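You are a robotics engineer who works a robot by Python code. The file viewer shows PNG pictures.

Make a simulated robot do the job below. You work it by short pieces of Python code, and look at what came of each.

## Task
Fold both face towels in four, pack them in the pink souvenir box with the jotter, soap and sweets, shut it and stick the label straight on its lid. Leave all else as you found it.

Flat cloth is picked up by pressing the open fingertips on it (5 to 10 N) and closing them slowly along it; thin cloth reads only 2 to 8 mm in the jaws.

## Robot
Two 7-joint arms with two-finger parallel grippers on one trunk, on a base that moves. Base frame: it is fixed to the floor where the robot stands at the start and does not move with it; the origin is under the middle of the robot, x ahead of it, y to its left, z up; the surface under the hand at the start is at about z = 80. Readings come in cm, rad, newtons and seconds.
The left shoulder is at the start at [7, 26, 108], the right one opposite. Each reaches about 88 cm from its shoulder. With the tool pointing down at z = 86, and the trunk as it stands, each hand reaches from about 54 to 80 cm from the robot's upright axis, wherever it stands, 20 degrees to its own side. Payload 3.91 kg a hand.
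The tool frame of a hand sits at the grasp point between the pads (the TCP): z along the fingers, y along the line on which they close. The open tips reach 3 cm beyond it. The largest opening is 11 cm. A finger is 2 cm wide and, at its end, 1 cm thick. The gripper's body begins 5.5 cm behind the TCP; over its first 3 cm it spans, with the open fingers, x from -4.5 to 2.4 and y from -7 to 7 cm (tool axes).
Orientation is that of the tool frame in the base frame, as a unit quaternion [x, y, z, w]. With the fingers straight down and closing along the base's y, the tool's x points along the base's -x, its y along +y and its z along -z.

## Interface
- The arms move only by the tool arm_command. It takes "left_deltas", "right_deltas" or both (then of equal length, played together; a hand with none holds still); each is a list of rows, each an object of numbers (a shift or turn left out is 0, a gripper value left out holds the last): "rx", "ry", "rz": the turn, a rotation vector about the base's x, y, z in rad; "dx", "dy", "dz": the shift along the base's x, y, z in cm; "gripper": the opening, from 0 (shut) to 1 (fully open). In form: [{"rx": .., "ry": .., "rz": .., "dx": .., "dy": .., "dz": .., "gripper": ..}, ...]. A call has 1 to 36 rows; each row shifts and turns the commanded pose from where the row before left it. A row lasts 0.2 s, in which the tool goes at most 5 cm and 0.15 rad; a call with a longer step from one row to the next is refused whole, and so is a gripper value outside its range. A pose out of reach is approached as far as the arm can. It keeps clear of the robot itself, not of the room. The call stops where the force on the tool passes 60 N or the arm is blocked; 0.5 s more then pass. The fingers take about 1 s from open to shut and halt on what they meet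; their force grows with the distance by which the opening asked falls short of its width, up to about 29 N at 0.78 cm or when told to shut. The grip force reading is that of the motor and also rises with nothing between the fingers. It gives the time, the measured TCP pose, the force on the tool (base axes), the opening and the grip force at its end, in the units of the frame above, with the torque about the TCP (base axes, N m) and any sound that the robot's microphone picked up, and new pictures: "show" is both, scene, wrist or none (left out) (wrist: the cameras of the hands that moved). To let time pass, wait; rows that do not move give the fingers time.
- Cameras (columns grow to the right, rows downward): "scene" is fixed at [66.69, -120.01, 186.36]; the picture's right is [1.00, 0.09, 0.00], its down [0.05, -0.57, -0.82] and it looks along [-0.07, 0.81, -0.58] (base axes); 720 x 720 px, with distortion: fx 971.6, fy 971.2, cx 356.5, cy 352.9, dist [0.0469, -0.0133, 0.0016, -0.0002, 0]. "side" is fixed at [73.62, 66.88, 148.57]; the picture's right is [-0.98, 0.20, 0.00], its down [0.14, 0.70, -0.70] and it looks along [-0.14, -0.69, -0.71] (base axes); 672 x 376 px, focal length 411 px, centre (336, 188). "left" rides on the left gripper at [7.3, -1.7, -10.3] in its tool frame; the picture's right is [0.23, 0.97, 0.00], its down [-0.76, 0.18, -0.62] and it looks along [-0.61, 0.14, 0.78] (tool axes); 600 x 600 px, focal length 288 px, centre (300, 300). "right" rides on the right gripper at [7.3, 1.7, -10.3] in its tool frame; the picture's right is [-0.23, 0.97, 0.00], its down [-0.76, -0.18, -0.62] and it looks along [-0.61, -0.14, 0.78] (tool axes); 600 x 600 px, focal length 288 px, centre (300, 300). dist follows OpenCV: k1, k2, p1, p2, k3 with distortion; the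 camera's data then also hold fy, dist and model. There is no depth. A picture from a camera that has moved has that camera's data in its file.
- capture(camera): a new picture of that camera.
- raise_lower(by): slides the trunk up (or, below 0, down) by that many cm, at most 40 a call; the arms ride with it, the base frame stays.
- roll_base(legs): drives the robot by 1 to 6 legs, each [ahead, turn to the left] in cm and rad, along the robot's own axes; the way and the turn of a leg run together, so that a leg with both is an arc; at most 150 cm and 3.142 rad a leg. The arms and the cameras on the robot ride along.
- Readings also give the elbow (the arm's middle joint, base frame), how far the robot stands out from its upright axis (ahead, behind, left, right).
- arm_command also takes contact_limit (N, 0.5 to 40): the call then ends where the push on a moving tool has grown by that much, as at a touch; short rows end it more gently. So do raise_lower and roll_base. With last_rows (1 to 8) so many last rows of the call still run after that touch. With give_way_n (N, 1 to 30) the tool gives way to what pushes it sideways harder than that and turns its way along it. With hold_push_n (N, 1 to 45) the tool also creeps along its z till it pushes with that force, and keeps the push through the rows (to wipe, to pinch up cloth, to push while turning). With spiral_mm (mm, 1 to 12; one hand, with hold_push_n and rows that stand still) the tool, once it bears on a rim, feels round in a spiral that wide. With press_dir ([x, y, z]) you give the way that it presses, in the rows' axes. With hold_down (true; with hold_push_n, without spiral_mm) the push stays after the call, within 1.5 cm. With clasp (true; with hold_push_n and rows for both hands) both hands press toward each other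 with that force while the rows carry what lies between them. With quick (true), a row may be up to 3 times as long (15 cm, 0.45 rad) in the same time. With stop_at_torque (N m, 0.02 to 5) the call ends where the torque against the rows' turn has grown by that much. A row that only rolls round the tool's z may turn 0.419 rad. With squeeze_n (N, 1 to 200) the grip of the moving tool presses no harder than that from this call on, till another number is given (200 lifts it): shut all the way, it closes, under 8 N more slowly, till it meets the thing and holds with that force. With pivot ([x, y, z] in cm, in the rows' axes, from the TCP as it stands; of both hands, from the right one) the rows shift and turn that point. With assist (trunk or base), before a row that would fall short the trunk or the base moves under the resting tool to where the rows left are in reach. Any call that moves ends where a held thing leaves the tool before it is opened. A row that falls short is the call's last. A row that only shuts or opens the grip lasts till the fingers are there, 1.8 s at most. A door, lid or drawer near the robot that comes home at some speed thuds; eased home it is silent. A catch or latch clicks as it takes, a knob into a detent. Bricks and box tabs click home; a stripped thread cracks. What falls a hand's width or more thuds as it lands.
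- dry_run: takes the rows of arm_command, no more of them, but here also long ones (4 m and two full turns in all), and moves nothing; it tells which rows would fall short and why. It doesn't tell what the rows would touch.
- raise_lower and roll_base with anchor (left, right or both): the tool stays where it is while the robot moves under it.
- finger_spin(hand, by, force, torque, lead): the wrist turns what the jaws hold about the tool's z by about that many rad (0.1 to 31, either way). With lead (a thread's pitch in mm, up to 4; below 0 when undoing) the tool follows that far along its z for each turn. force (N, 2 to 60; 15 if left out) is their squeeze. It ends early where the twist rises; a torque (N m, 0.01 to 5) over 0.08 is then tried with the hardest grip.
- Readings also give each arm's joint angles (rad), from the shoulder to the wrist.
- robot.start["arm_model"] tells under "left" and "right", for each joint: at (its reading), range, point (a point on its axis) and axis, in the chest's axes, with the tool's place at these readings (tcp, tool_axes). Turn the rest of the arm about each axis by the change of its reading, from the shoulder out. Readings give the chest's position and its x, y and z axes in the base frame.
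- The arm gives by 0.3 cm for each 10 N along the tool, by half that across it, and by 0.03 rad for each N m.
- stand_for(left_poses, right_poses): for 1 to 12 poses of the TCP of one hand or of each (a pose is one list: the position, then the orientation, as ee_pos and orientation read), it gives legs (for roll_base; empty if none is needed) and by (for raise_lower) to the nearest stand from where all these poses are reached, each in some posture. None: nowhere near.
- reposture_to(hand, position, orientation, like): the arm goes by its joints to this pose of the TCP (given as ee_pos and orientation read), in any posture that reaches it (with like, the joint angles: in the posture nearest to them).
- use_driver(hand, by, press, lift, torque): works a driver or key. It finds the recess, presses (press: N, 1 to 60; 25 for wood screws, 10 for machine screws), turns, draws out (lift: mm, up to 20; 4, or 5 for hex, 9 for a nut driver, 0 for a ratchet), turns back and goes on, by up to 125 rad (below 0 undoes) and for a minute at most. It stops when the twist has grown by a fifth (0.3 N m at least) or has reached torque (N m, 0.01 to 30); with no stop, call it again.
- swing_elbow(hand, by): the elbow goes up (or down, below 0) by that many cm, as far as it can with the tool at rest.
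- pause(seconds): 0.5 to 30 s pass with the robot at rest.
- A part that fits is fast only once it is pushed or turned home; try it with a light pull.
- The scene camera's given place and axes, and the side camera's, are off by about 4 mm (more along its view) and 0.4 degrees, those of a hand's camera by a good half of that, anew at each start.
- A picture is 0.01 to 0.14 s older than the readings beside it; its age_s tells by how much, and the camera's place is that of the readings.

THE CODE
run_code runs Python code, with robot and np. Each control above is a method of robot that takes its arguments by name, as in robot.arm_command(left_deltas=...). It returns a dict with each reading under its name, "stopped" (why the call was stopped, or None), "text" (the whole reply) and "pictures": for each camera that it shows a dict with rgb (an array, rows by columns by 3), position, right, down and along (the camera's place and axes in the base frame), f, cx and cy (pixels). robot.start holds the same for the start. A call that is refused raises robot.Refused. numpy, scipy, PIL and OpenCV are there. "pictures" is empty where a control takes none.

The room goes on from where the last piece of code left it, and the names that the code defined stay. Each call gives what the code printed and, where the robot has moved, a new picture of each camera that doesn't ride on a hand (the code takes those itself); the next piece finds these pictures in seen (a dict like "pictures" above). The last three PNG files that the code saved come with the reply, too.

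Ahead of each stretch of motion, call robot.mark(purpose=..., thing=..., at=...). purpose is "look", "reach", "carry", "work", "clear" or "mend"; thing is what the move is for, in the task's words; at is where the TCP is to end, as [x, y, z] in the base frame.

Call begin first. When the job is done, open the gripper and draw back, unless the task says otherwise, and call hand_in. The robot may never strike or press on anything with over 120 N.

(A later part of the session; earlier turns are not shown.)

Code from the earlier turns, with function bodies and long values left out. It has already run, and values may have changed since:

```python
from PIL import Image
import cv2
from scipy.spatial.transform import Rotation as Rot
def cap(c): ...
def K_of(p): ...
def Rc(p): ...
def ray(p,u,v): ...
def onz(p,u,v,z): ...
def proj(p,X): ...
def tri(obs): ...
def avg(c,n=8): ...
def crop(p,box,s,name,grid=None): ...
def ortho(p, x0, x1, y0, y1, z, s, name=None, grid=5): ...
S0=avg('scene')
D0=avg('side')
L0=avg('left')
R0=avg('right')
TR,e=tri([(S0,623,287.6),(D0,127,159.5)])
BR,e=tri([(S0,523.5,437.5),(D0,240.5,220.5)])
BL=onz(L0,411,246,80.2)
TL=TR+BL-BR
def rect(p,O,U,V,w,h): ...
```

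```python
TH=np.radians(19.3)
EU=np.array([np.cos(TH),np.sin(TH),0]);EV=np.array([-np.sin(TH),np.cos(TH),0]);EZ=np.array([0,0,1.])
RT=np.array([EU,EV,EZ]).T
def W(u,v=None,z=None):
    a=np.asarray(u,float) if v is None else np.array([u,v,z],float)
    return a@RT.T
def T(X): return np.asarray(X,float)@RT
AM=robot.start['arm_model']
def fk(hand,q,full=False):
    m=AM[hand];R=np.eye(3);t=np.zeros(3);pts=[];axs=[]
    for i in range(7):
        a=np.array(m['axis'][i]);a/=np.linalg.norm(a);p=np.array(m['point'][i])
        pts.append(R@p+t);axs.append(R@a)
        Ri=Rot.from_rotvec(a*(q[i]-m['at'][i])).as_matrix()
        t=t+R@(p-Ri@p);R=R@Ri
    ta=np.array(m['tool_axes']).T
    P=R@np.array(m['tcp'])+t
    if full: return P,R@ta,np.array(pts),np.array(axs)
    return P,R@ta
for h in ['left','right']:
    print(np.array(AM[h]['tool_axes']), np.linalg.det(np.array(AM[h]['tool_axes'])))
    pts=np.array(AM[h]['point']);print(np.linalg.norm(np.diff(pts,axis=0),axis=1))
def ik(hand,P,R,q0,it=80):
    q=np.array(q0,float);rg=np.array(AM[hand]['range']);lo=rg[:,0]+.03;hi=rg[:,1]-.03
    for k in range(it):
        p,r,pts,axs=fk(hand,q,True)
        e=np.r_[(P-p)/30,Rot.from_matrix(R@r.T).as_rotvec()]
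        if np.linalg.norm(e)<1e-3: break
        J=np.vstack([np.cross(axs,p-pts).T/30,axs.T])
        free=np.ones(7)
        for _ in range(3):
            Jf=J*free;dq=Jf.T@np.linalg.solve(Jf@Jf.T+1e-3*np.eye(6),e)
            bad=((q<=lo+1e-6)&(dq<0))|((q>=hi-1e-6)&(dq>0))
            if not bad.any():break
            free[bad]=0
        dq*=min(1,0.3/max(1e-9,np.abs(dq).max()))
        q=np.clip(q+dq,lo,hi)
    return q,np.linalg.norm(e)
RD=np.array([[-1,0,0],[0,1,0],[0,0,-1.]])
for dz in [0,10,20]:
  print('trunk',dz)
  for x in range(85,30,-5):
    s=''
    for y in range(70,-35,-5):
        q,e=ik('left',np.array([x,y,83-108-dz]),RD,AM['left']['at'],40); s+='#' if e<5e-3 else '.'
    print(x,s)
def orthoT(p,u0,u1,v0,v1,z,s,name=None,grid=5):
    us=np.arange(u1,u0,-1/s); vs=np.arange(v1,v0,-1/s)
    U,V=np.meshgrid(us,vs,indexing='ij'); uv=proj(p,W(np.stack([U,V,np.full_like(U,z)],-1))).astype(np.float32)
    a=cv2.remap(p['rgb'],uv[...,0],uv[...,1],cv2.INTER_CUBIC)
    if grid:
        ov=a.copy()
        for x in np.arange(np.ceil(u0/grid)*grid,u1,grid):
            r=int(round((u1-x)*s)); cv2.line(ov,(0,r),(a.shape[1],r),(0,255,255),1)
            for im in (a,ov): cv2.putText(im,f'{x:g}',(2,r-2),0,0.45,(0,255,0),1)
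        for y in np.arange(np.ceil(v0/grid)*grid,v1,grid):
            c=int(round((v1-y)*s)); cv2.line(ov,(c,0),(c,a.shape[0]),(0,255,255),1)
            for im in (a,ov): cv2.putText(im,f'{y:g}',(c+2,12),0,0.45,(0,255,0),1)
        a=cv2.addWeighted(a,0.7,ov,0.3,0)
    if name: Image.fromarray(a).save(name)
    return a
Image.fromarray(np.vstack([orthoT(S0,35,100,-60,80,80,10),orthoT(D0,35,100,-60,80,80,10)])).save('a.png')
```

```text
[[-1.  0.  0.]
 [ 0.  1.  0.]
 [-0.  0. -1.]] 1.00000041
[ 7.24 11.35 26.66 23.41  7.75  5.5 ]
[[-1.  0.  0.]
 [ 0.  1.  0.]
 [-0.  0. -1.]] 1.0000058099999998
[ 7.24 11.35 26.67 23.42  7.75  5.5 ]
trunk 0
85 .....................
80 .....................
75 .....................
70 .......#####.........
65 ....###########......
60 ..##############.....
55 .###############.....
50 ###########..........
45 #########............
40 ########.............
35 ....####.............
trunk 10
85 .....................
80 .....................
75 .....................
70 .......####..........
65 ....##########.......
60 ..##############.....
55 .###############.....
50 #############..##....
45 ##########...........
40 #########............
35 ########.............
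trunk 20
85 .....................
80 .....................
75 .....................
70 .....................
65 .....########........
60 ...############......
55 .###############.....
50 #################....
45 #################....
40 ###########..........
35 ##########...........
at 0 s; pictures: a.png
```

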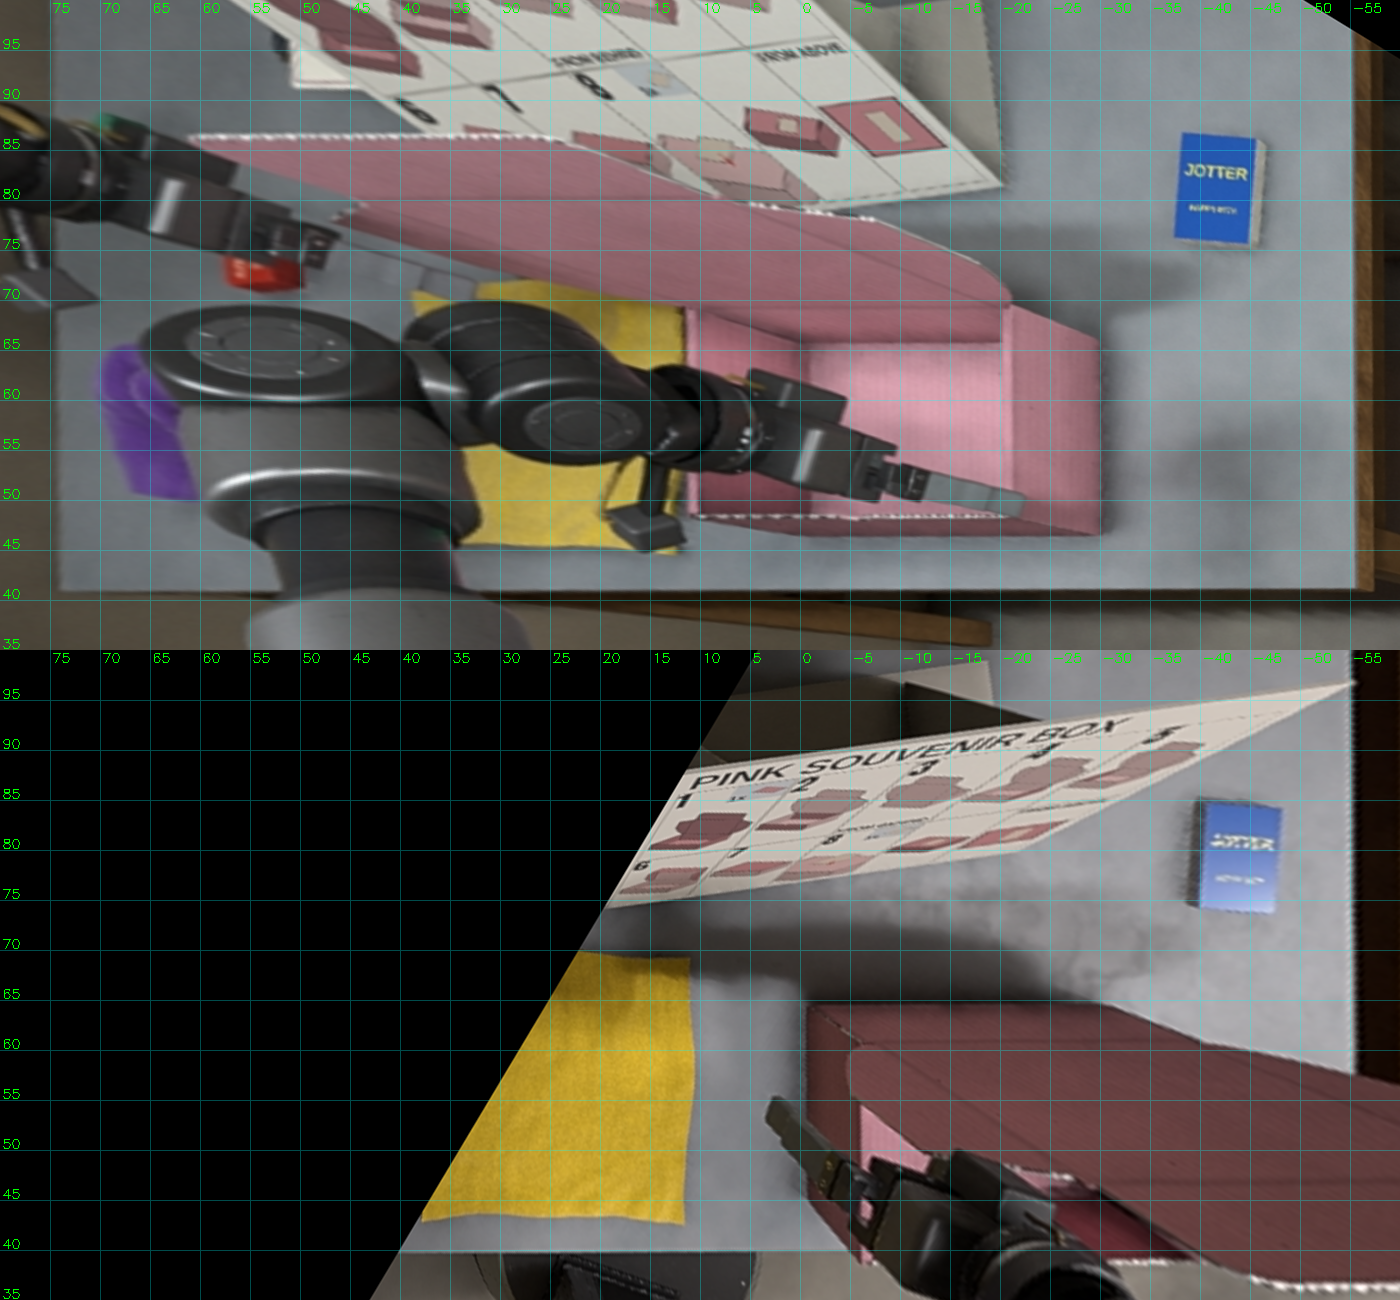

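```python
rng=np.random.default_rng(0)
def ikm(hand,P,R,n=4):
    rg=np.array(AM[hand]['range'])
    for k in range(n):
        q0=AM[hand]['at'] if k==0 else rng.uniform(rg[:,0],rg[:,1])
        q,e=ik(hand,P,R,q0,40)
        if e<5e-3: return q,k
    return None,None
import time
t=time.time()
for tilt in [0,25]:
  R=Rot.from_rotvec([0,-np.radians(tilt),0]).as_matrix()@RD
  for dz in [5,15,25]:
    print('tilt',tilt,'trunk',dz)
    for x in range(80,30,-5):
        s=''
        for y in range(60,-35,-10):
            q,k=ikm('left',np.array([x,y,83-108-dz]),R,1); s+='.' if q is None else ('#' if k==0 else 'o')
        print(x,s)
print(time.time()-t)
r=robot.dry_run(left_deltas=[dict(dx=-5,dy=-5,dz=-19),dict(dx=-5),dict(dx=-5),dict(dx=-5)]);print(r)
```

```text
tilt 0 trunk 5
80 ..........
75 ..........
70 ...##.....
65 .######...
60 #######...
55 #######...
50 #####..#..
45 ####......
40 ###.......
35 ###.......
tilt 0 trunk 15
80 ..........
75 ..........
70 ..........
65 .#####....
60 #######...
55 #######...
50 ########..
45 #####.....
40 ####......
35 ####......
tilt 0 trunk 25
80 ..........
75 ..........
70 ..........
65 ..###.....
60 .#####....
55 #######...
50 ########..
45 ########..
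40 ########..
35 #####.....
tilt 25 trunk 5
80 ..###.....
75 .######...
70 #######...
65 ########..
60 ########..
55 #####.....
50 ####......
45 ###.......
40 ###.......
35 ##........
tilt 25 trunk 15
80 ..........
75 .#####....
70 #######...
65 ########..
60 ########..
55 ########..
50 #####.....
45 ####......
40 ####......
35 ####......
tilt 25 trunk 25
80 ..........
75 ...#......
70 .#####....
65 #######...
60 ########..
55 ########..
50 ########..
45 ########..
40 #####..##.
35 #####...#.
3.8664350509643555
{'stopped': None, 'text': 'left hand would fall short: row 3, 4 (row 3: joint 5, 7 at its end (1 is at the shoulder); short by 4.3 cm and 0.0 rad; another posture of the arm reaches the last pose; with assist the robot looks for a place from which the rows are in reach)', 'left hand would fall short': 'row 3, 4 (row 3: joint 5, 7 at its end (1 is at the shoulder); short by 4.3 cm and 0.0 rad; another posture of the arm reaches the last pose; with assist the robot looks for a place from which the rows are in reach)', 'pictures': {}}
at 0 s; pictures: scene, side
```

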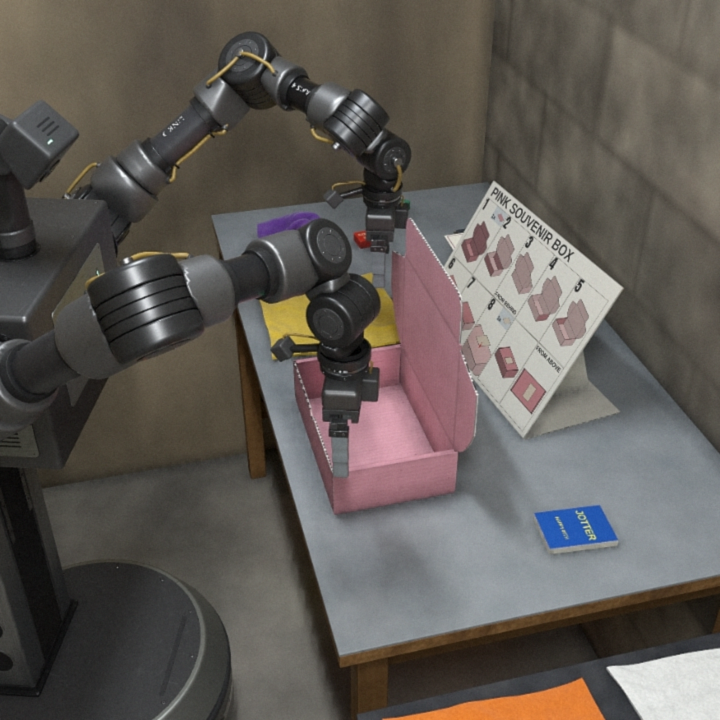

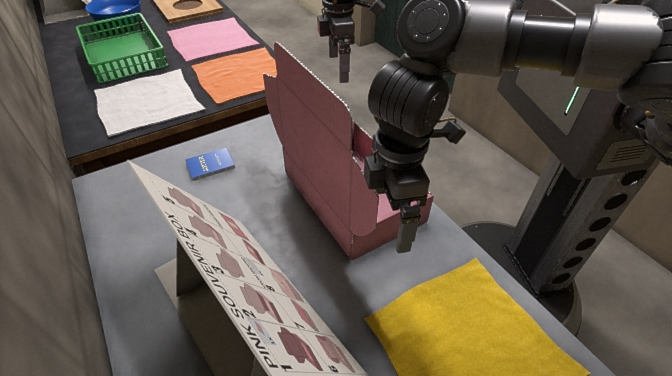

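```python
def Rz(d): return Rot.from_rotvec([0,0,np.radians(d)]).as_matrix()
def Ry(d): return Rot.from_rotvec([0,np.radians(d),0]).as_matrix()
def Rx(d): return Rot.from_rotvec([np.radians(d),0,0]).as_matrix()
def ikpath(hand,P,R,q0,n=6):
    p0,r0=fk(hand,q0);q=np.array(q0,float);rv=Rot.from_matrix(R@r0.T).as_rotvec()
    for s in np.linspace(0,1,n+1)[1:]:
        q,e=ik(hand,p0+(P-p0)*s,Rot.from_rotvec(rv*s).as_matrix()@r0,q,40)
    return q,e
for y in [5,11.5,18]:
  for dz in [15,20,24,28,32]:
    s=''
    q=ikpath('left',np.array([50,y,83-108-dz]),Rz(-90)@RD,AM['left']['at'])[0]
    ok=[]
    for x in range(30,72,1):
        q1,e=ikpath('left',np.array([x,y,83-108-dz]),Rz(-90)@RD,q,3)
        if e<3e-3: ok.append((x,q1))
    print(y,dz,ok[0][0],ok[-1][0],len(ok),ok[0][1],fk('left',ok[0][1],True)[2][3])
```

```text
5 15 30 65 36 [ 1.66 -0.17 -2.29  2.18 -0.9  -0.32  2.21] [43.91 17.27  1.12]
5 20 30 64 35 [ 1.53 -0.17 -2.36  2.06 -0.87 -0.38  2.11] [43.77 17.39 -3.68]
5 24 30 62 33 [ 1.43 -0.17 -2.41  1.96 -0.83 -0.41  2.03] [43.28 17.63 -7.31]
5 28 30 60 31 [ 1.34 -0.16 -2.45  1.84 -0.79 -0.42  1.93] [ 42.47  17.87 -10.74]
5 32 30 58 29 [ 1.25 -0.16 -2.49  1.71 -0.74 -0.43  1.84] [ 41.35  18.1  -14.04]
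11.5 15 30 67 38 [ 1.65 -0.01 -2.36  2.3  -0.88 -0.42  2.12] [44.84 23.32  0.88]
11.5 20 30 66 37 [ 1.53 -0.01 -2.42  2.18 -0.84 -0.48  2.02] [44.66 23.62 -3.93]
11.5 24 30 64 35 [ 1.43 -0.   -2.46  2.07 -0.79 -0.51  1.92] [44.14 23.94 -7.5 ]
11.5 28 30 62 33 [ 1.35  0.   -2.5   1.95 -0.74 -0.52  1.83] [ 43.31  24.19 -10.85]
11.5 32 30 60 31 [ 1.26  0.   -2.53  1.82 -0.68 -0.51  1.74] [ 42.22  24.27 -14.  ]
18 15 30 69 40 [ 1.65  0.18 -2.44  2.38 -0.84 -0.51  1.97] [44.65 30.66  0.75]
18 20 30 67 38 [ 1.53  0.18 -2.49  2.25 -0.79 -0.56  1.85] [44.41 30.97 -3.94]
18 24 30 66 37 [ 1.44  0.18 -2.52  2.14 -0.73 -0.58  1.76] [43.85 31.19 -7.4 ]
18 28 30 64 35 [ 1.35  0.19 -2.54  2.02 -0.68 -0.59  1.66] [ 42.97  31.46 -10.76]
18 32 30 62 33 [ 1.25  0.2  -2.54  1.89 -0.63 -0.58  1.56] [ 41.76  31.77 -14.08]
at 0 s; pictures: none, as the robot has not moved
```

```python
for yaw in [-45,-90,-180]:
  for dz in [5,15]:
    R=Rz(yaw)@RD
    q=ikpath('left',np.array([55,20,83-108-dz]),Rz(yaw/2)@RD,AM['left']['at'])[0]
    q=ikpath('left',np.array([55,20,83-108-dz]),R,q)[0]
    print('yaw',yaw,'trunk',dz,q)
    for x in range(70,30,-5):
        s=''
        for y in range(60,-35,-5):
            q1,e=ikpath('left',np.array([x,y,83-108-dz]),R,q,2); s+='.' if e>5e-3 else '#'
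        print(x,s)
r=robot.dry_run(left_deltas=[dict(dx=-5,dy=-10,dz=-5,rz=-1.57),dict(dx=-5,dy=-5,dz=-14),dict(dx=-5),dict(dx=-5)]);print(r['text'])
```

```text
yaw -45 trunk 5 [ 1.89  0.32 -2.32  1.67 -0.91  0.24  2.11]
70 .....#####.........
65 ..###########......
60 ##############.....
55 ##############.....
50 ###############....
45 ###############....
40 ###############....
35 ###############....
yaw -45 trunk 15 [ 1.7   0.27 -2.39  1.54 -0.79  0.14  2.07]
70 ...................
65 ..##########.......
60 #############......
55 ##############.....
50 ###############....
45 ###############....
40 ###############....
35 ###############....
yaw -90 trunk 5 [ 1.94  0.27 -2.43  1.69 -0.79  0.28  1.37]
70 .....#####.........
65 ..###########......
60 ##############.....
55 ##############.....
50 ###############....
45 ###############....
40 ###############....
35 ###############....
yaw -90 trunk 15 [ 1.75  0.21 -2.52  1.56 -0.66  0.18  1.35]
70 ...................
65 ..##########.......
60 #############......
55 ##############.....
50 ###############....
45 ###############....
40 ###############....
35 ###############....
yaw -180 trunk 5 [ 1.99  0.22 -2.54  1.7  -0.67  0.31 -0.16]
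70 .....#####.........
65 ..###########......
60 ##############.....
55 ##############.....
50 ###############....
45 ###############....
40 ###############....
35 ###############....
yaw -180 trunk 15 [ 1.75  0.2  -2.54  1.56 -0.64  0.19 -0.21]
70 ...................
65 ..##########.......
60 #############......
55 ##############.....
50 ###############....
45 ###############....
40 ###############....
35 ###############....
every row is in reach
at 0 s; pictures: scene, side
```

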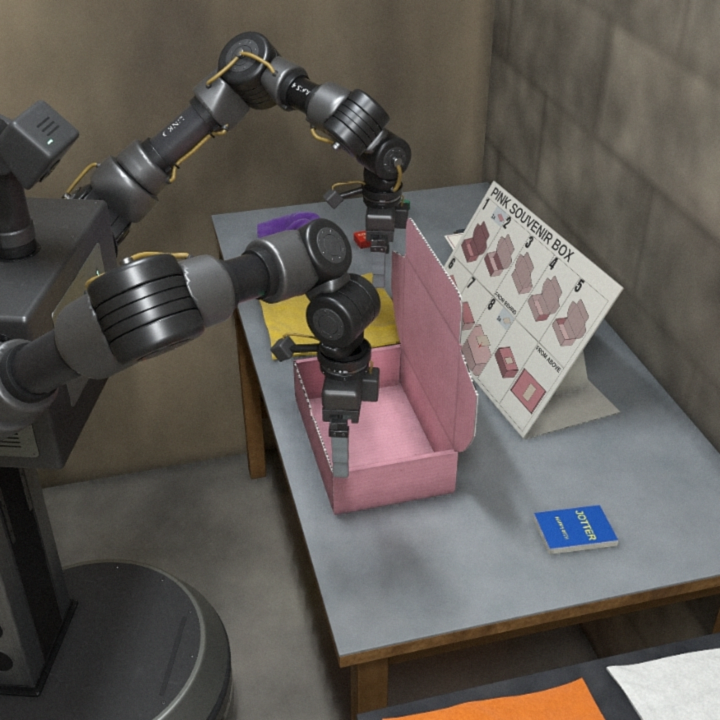

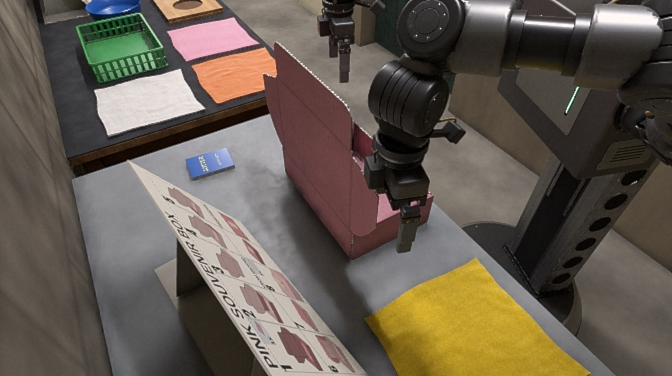

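```python
crop(S0,(280,205,490,525),4.5,'a.png',20)
crop(D0,(250,30,450,270),6,'b.png',20)
crop(L0,(100,150,320,360),5,'c.png',20)
```

```text
at 0 s; pictures: a.png, b.png, c.png
```

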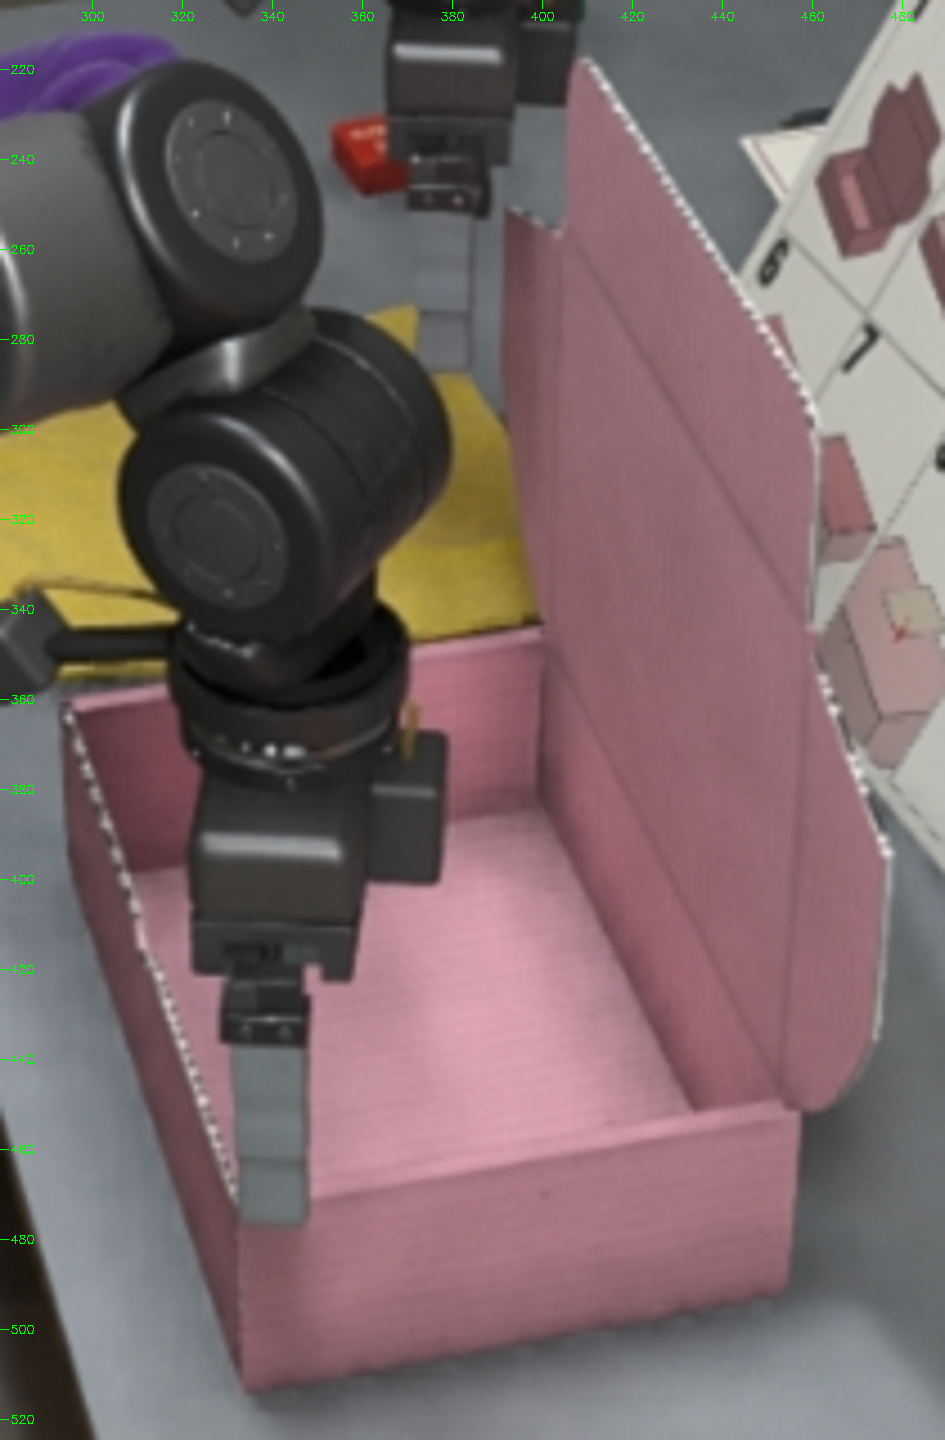

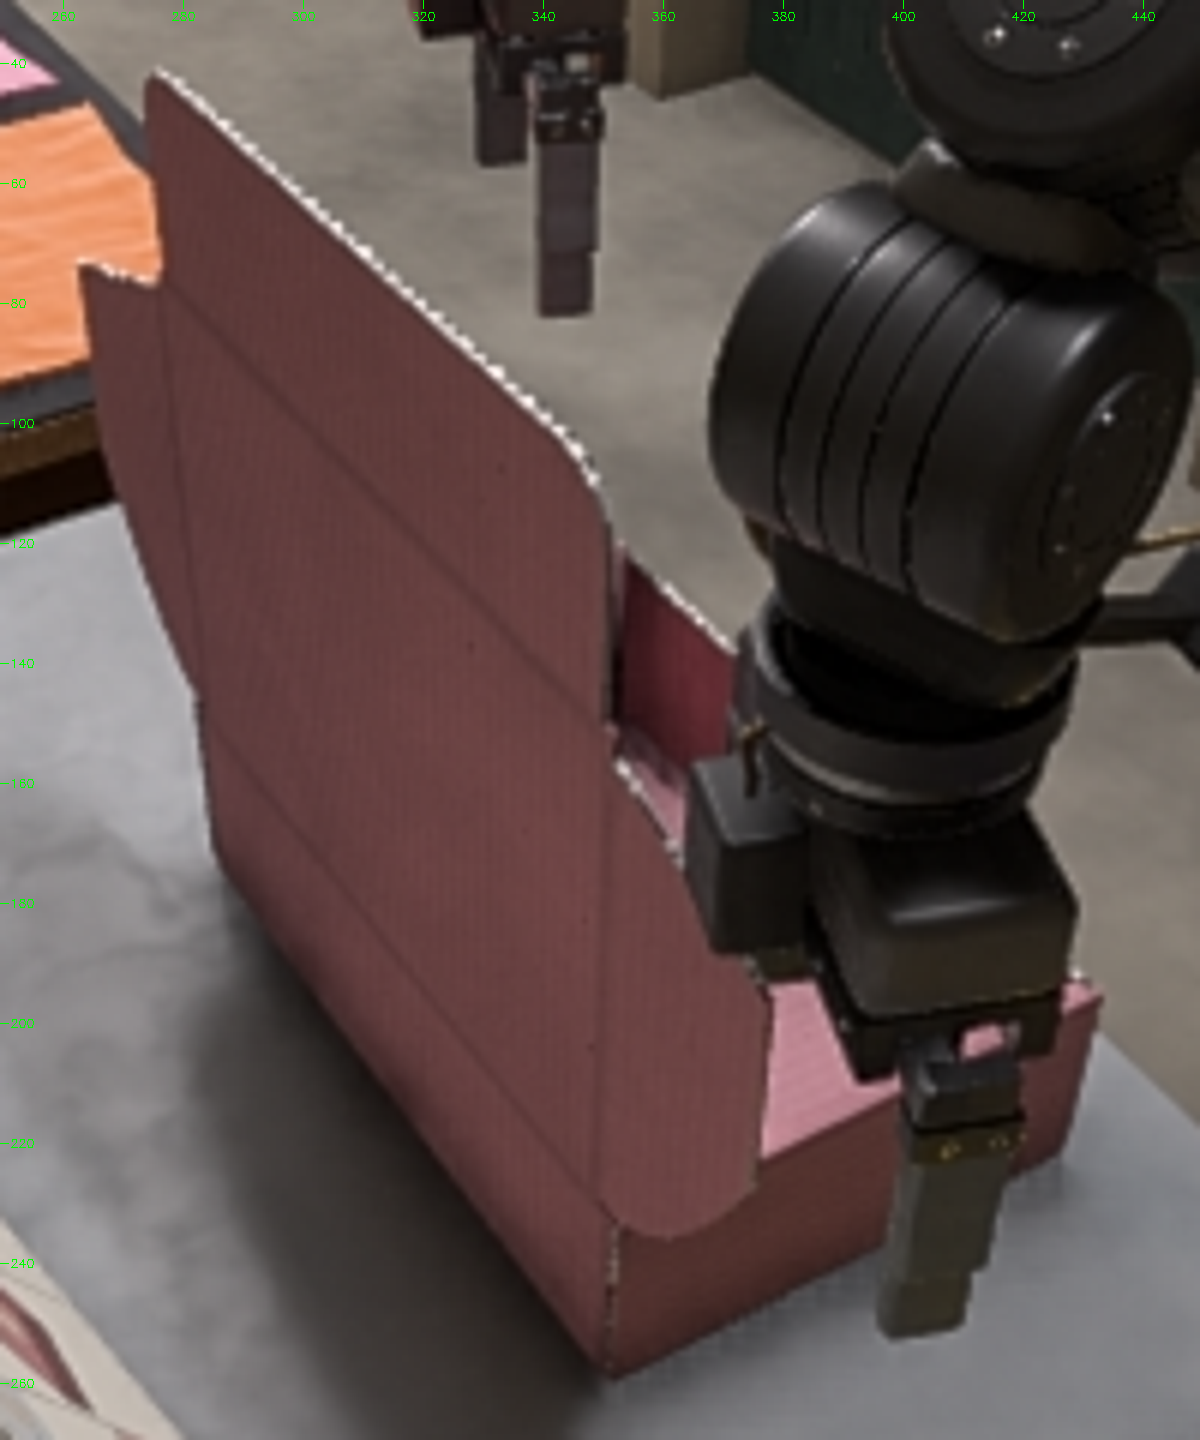

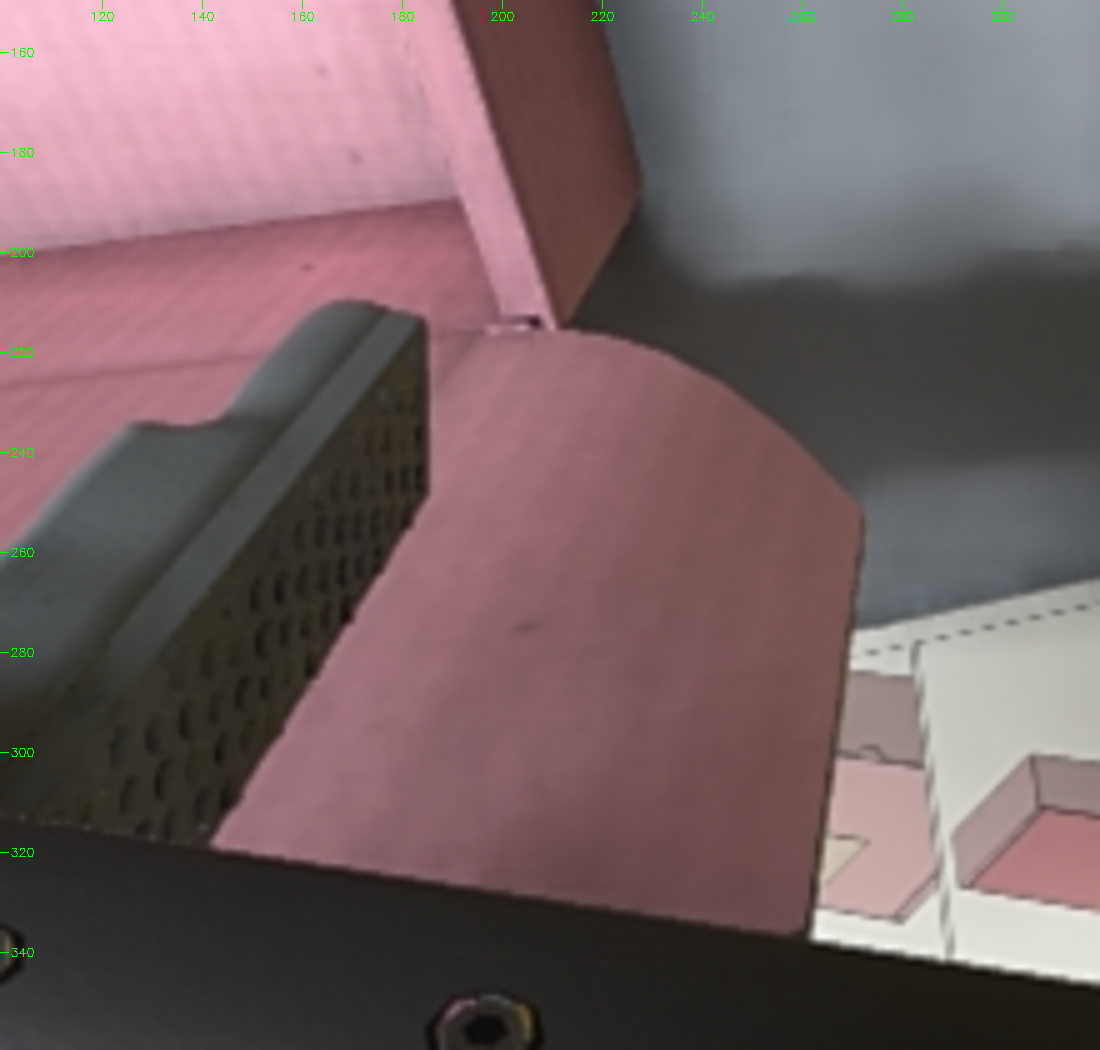

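```python
from scipy.optimize import least_squares
def adj(p,d):
    q=dict(p);R=Rot.from_rotvec(np.radians(d[3:6])).as_matrix()@Rc(p)
    q['right'],q['down'],q['along']=R;q['position']=np.array(p['position'])+Rc(p).T@d[:3];return q
cams={'S':S0,'D':D0,'L':L0,'R':R0}
pts={
'cardTR':([('S',623,287.6),('D',127,159.5)],None),
'cardBR':([('S',523.5,437.5),('D',240.5,220.5)],None),
'boxBLb':([('D',351.3,259.2),('L',228,188)],80),
'boxBLt':([('D',352.5,233),('L',211,215.5),('S',400,343.5)],None),
'boxFRt':([('R',360,119),('S',332.5,473)],None),
'boxFRb':([('S',334.3,514)],80),
'boxBRb':([('S',454.3,491.5)],80),
'boxBRt':([('S',457.3,451.5)],None),
'boxFLt':([('D',433,195.5),('S',293.5,359.5)],None),
'boxFLb':([('D',426.5,222)],80),
'flapLtop':([('D',378,196),('S',392,250.3)],None),
'flapLlow':([('D',375,227.3),('L',272,251.5)],None),
'flapRtop':([('D',262.8,73),('S',477.3,394)],None),
'lidTR':([('D',276.3,77),('S',459.5,344.5)],None),
'lidTL':([('D',350.8,170.5),('S',404,255.5)],None),
'y1':([('D',364,318),('L',337.5,218)],80.2),
'y2':([('D',476,258),('S',272,359.3)],80.2),
'y4':([('L',572,195.5),('S',372.3,272.5)],80.2),
'tFR':([('S',339,656),('R',146,209)],80),
}
del pts['boxBRt']
known=[('D',403.4,251.7,[56.87,34.3,99.68]),('D',343.7,82.2,[55.24,-13.25,99.53]),('S',340.3,476.8,[55.24,-26.2,99.53]),('S',378.3,286.7,[56.87,21.35,99.68])]
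names=list(pts)
X0=[]
for n in names:
    o,z=pts[n]
    X0.append(onz(cams[o[0][0]],o[0][1],o[0][2],z) if z else tri([(cams[c],u,v) for c,u,v in o])[0])
def res(x):
    cs={c:adj(cams[c],x[6*i:6*i+6]) for i,c in enumerate('SDLR')}
    X=x[24:].reshape(-1,3);r=[x[:12]/np.tile([.4,.4,.7,.4,.4,.4],2),x[12:24]/.25]
    for n,P in zip(names,X):
        o,z=pts[n]
        for c,u,v in o: r.append((proj(cs[c],P)-[u,v])/0.8)
        if z: r.append([(P[2]-z)/.15])
    for c,u,v,P in known: r.append((proj(cs[c],P)-[u,v])/0.8)
    return np.concatenate(r)
s=least_squares(res,np.r_[np.zeros(24),np.ravel(X0)],loss='soft_l1')
print(s.x[:24].reshape(4,6));print(np.abs(s.fun).max(),s.fun[24:])
CAL={k:s.x[6*i:6*i+6] for i,k in enumerate(['scene','side','left','right'])}
for n,P in zip(names,s.x[24:].reshape(-1,3)): print(n,T(P))
```

```text
[[-0.2  -0.04  0.21  0.11  0.34 -0.33]
 [ 0.29  0.08 -0.    0.03  0.11 -0.29]
 [ 0.07 -0.19 -0.08 -0.12 -0.06 -0.02]
 [-0.1   0.32 -0.07  0.01  0.55 -0.1 ]]
9.22771722070138 [ 0.15 -0.05  0.14  0.02 -0.2   0.01 -0.26  0.01 -0.76 -0.06  0.18 -0.33  0.21  0.62 -0.05 -0.02  0.09  0.34  0.16  0.26  0.41 -9.23  0.3  -0.   -0.    0.
 -0.   -0.    0.    0.14 -0.05  0.12  0.05  0.   -0.    0.   -0.29  0.07 -0.33 -0.09 -0.04 -0.04  0.02 -0.01 -0.5   0.04 -0.31 -0.01  0.33 -0.04  0.24  0.02
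  2.05 -0.21  4.15  0.25  0.23  0.17 -0.17  0.08  0.05 -0.58  0.21 -0.52 -0.22  0.02  0.08 -0.07  0.24  0.22  0.11  1.17 -0.54 -0.69 -0.37 -0.74 -0.12  0.13
 -0.06 -0.18 -0.45  0.04 -0.19 -0.1 ]
cardTR [ 94.63 -19.26 106.32]
cardBR [ 79.77 -21.22  80.55]
boxBLb [64.52 -0.67 80.03]
boxBLt [64.32 -0.51 88.46]
boxFRt [ 43.9  -31.09  89.55]
boxFRb [ 45.3  -30.12  80.  ]
boxBRb [ 64.65 -30.07  80.  ]
boxFLt [45.22 -0.28 88.37]
boxFLb [45.25 -0.36 80.  ]
flapLtop [ 64.3    5.65 103.9 ]
flapLlow [64.18  5.56 96.37]
flapRtop [ 64.54 -36.34 104.06]
lidTR [ 64.6  -28.46 107.05]
lidTL [ 65.48   0.38 105.55]
y1 [69.3  11.34 80.21]
y2 [43.11 12.15 80.2 ]
y4 [69.51 37.82 80.22]
tFR [ 40.17 -55.4   79.89]
at 0 s; pictures: none, as the robot has not moved
```

```python
pts['boxFRt']=([('R',360,119)],88.4); del pts['lidTL']
names=list(pts);X0=[]
for n in names:
    o,z=pts[n]
    X0.append(onz(cams[o[0][0]],o[0][1],o[0][2],z) if z else tri([(cams[c],u,v) for c,u,v in o])[0])
s=least_squares(res,np.r_[np.zeros(24),np.ravel(X0)],loss='soft_l1')
print(s.x[:24].reshape(4,6));print(np.abs(s.fun).max())
CAL={k:s.x[6*i:6*i+6] for i,k in enumerate(['scene','side','left','right'])}
for n,P in zip(names,s.x[24:].reshape(-1,3)): print(n,T(P))
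def cam(c,n=4): return adj(avg(c,n),CAL[c])
S0c,D0c,L0c,R0c=[adj(p,CAL[k]) for p,k in [(S0,'scene'),(D0,'side'),(L0,'left'),(R0,'right')]]
def onplane(p,u,v,n,d):
    r=ray(p,u,v);o=np.array(p['position']);return o+r*(d-o@n)/(r@n)
print('lid top',T(onplane(D0c,276,41.5,EU,64.6)),T(onplane(D0c,340,97,EU,64.6)),T(onplane(S0c,430,247,EU,64.6)))
for uv in [(375,42),(400,58),(450,112),(540,178),(360,45)]: print('floor',T(onz(D0c,*uv,0)))
for uv in [(45,486),(245,457)]: print('wall',T(onz(S0c,*uv,0)))
print(T(onz(S0c,211.5,214.7,80)),T(onz(S0c,487,181.5,80)))
```

```text
[[-0.22 -0.04  0.24  0.1   0.34 -0.31]
 [ 0.18  0.1   0.01  0.02  0.04 -0.26]
 [ 0.07 -0.17 -0.08 -0.12 -0.08 -0.02]
 [-0.4   0.07 -0.1   0.02  0.2   0.06]]
1.6027921137662258
cardTR [ 94.65 -19.21 106.32]
cardBR [ 79.77 -21.19  80.56]
boxBLb [64.53 -0.66 80.03]
boxBLt [64.33 -0.5  88.47]
boxFRt [ 43.76 -31.06  88.4 ]
boxFRb [ 45.3  -30.09  80.  ]
boxBRb [ 64.65 -30.03  80.  ]
boxFLt [45.23 -0.28 88.38]
boxFLb [45.25 -0.35 80.  ]
flapLtop [ 64.32   5.65 103.9 ]
flapLlow [64.2   5.56 96.36]
flapRtop [ 64.56 -36.3  104.05]
lidTR [ 64.61 -28.42 107.04]
y1 [69.31 11.35 80.21]
y2 [43.11 12.16 80.21]
y4 [69.52 37.84 80.22]
tFR [ 40.07 -55.35  79.88]
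lid top [ 64.6  -26.78 114.91] [ 64.6   -4.87 115.45] [ 64.6  -13.64 114.89]
floor [ -93.44 -210.24    0.  ]
floor [ -94.48 -179.36    0.  ]
floor [ -79.01 -107.93    0.  ]
floor [-78.55 -38.85   0.  ]
floor [ -80.6  -212.15    0.  ]
wall [-13.06  80.13   0.  ]
wall [42.35 77.82  0.  ]
[39.74 73.93 80.  ] [108.84  73.95  80.  ]
at 0 s; pictures: none, as the robot has not moved
```

```python
del pts['boxFRt']; pts['boxFRb']=([('S',334.3,514),('R',360,119)],80)
names=list(pts);X0=[]
for n in names:
    o,z=pts[n]
    X0.append(onz(cams[o[0][0]],o[0][1],o[0][2],z) if z else tri([(cams[c],u,v) for c,u,v in o])[0])
s=least_squares(res,np.r_[np.zeros(24),np.ravel(X0)],loss='soft_l1')
print(s.x[:24].reshape(4,6));print(np.abs(s.fun).max())
CAL={k:s.x[6*i:6*i+6] for i,k in enumerate(['scene','side','left','right'])}
ST=dict(robot.start)
def upd(r,show=True):
    for k,v in r.items():
        if k not in('pictures','text'): ST[k]=v
    if show: status(r)
    return r
def pose(h): return T(ST[h+'_ee_pos']), RT.T@Rot.from_quat(ST[h+'_orientation']).as_matrix()
def status(r=None):
    if r is not None:
        print('t',r.get('time_s'),'stopped:',r.get('stopped'))
        known=('time_s','left_','right_','trunk travel','robot x','stands out','chest')
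        for l in r['text'].split('\n'):
            if not l.startswith(known): print('  >',l)
    for h in['left','right']:
        P,R=pose(h)
        print(h,P,'z',R[:,2],'x',R[:,0],'F',T(ST[h+'_contact_force']),'open',ST[h+'_opening'],'grip',ST[h+'_grip_force'],'elbow',T(ST[h+'_elbow']),'q',np.array(ST[h+'_joint angles']))
    x,y,a=ST['robot x, y, heading'];print('base',T([x,y,0])[:2],round(np.degrees(a-TH),1),'chest z',ST['chest position'][2],'out',ST['stands out'])
robot.mark(purpose='reach',thing='yellow face towel',at=list(W(68,35,84)))
upd(robot.raise_lower(by=17))
r=upd(robot.roll_base(legs=[[0,-1.433],[-22.2,0],[0,1.773]]))
L1=cam('left');R1=cam('right');S1=cam('scene',8);D1=cam('side')
Image.fromarray(np.hstack([L1['rgb'],R1['rgb']])).save('a.png')
crop(S1,(200,170,500,370),4.5,'b.png',20)
```

```text
[[-0.24 -0.04  0.24  0.11  0.33 -0.3 ]
 [ 0.19  0.1   0.01  0.02  0.04 -0.26]
 [ 0.07 -0.17 -0.08 -0.12 -0.07 -0.02]
 [-0.3   0.04 -0.18 -0.    0.16  0.09]]
1.2687393089130221
t 2.7 stopped: None
left [ 62.91   7.49 119.62] z [-0.  0. -1.] x [-0.94  0.33  0.  ] F [0.03 0.09 0.1 ] open 11.0 grip 0.0 elbow [ 45.61  25.56 147.5 ] q [ 2.31  0.42 -2.25  1.5  -1.3   0.69  2.51]
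right [ 45.67 -36.88 119.44] z [-0.  0. -1.] x [-0.94  0.33  0.  ] F [-0.03 -0.09 -0.1 ] open 11.0 grip 0.0 elbow [ 22.15 -45.37 147.6 ] q [ 2.28  0.32 -2.12  1.56 -1.3   0.67  2.72]
base [0.33 0.1 ] -19.5 chest z 124.96 out [62.0, 28.0, 48.0, 43.0]
t 12.2 stopped: None
left [ 61.59  48.76 119.73] z [-0.  0. -1.] x [-1.    0.01  0.  ] F [-0.22 -0.03  0.  ] open 11.0 grip 0.1 elbow [ 39.37  60.38 147.5 ] q [ 2.31  0.42 -2.25  1.49 -1.31  0.69  2.5 ]
right [ 59.49   1.22 119.49] z [-0.  0. -1.] x [-1.    0.01  0.  ] F [ 0.09 -0.03  0.2 ] open 11.0 grip 0.1 elbow [ 40.01 -14.33 147.6 ] q [ 2.28  0.32 -2.12  1.56 -1.3   0.67  2.72]
base [ 4.56 21.28] -0.7 chest z 124.96 out [62.0, 28.0, 47.0, 44.0]
at 12 s; pictures: scene, side, a.png, b.png
```

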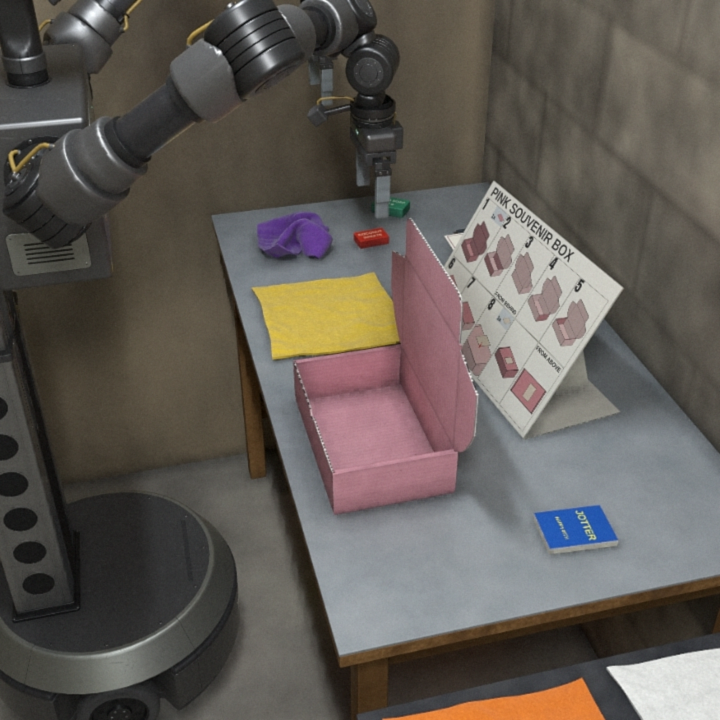

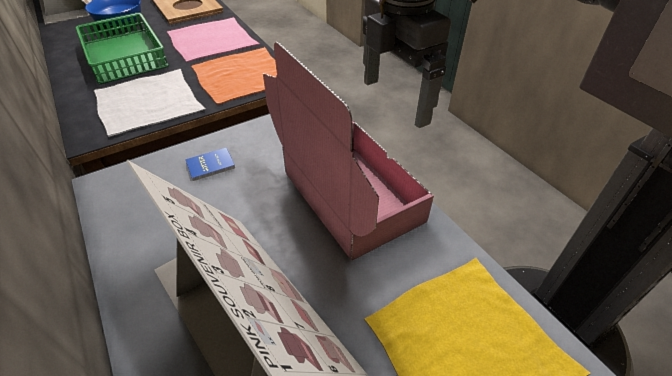

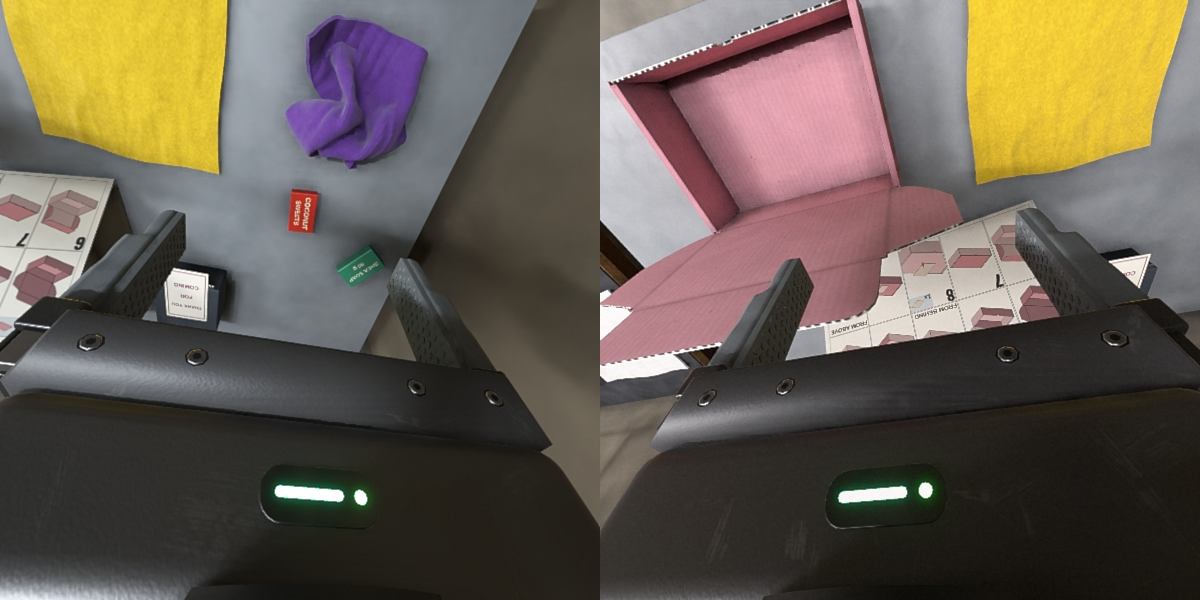

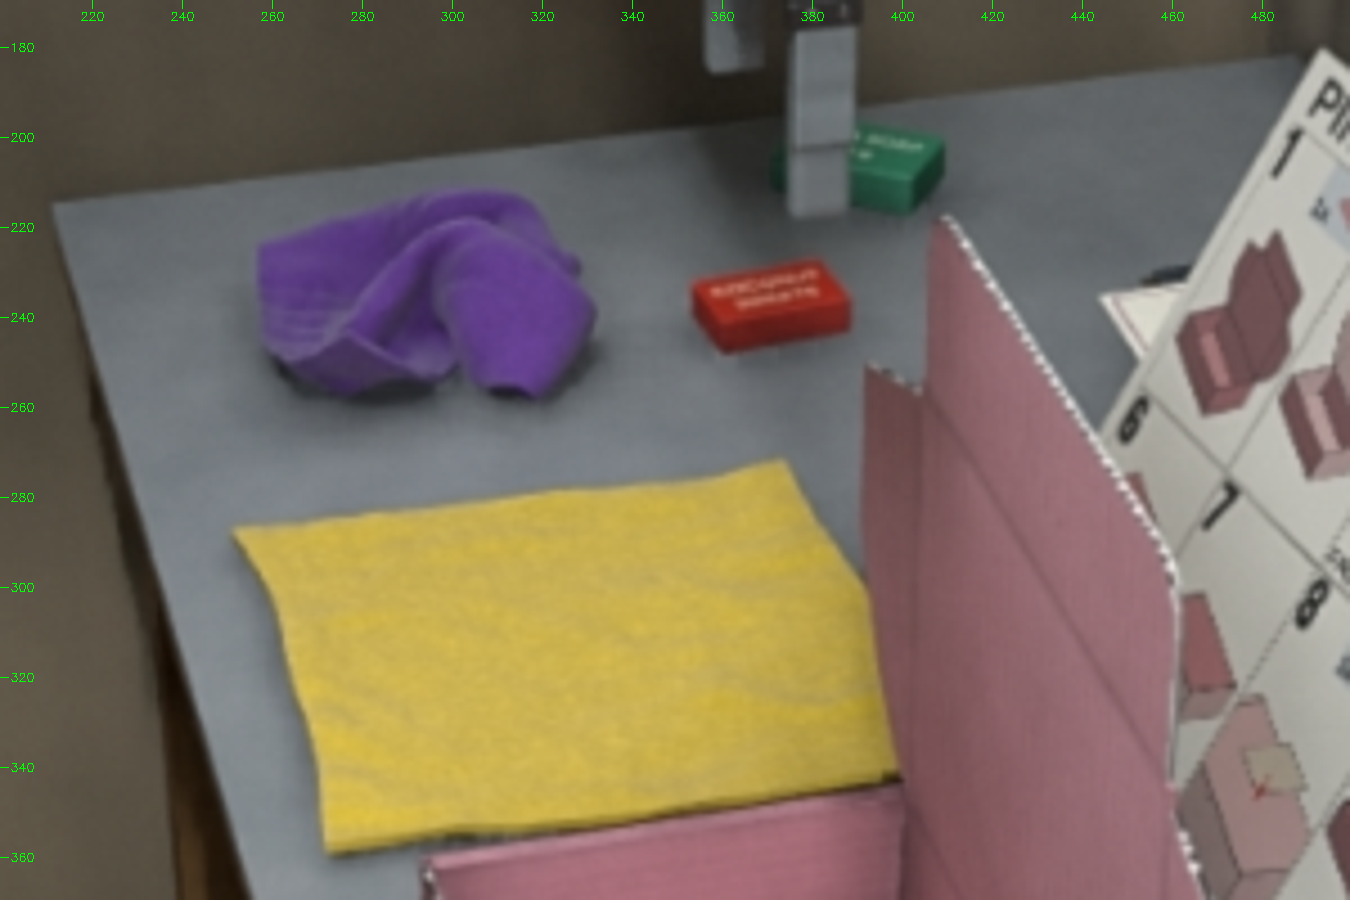

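```python
L1=cam('left',8);R1=cam('right',8)
orthoT(L1,45,105,5,80,80.2,16,'a.png')
crop(L1,(270,0,450,180),7,'b.png',20)
Image.fromarray(np.hstack([orthoT(R1,40,80,0,45,80.2,15),orthoT(S1,40,80,0,45,80.2,15)])).save('c.png')
```

```text
at 12 s; pictures: a.png, b.png, c.png
```

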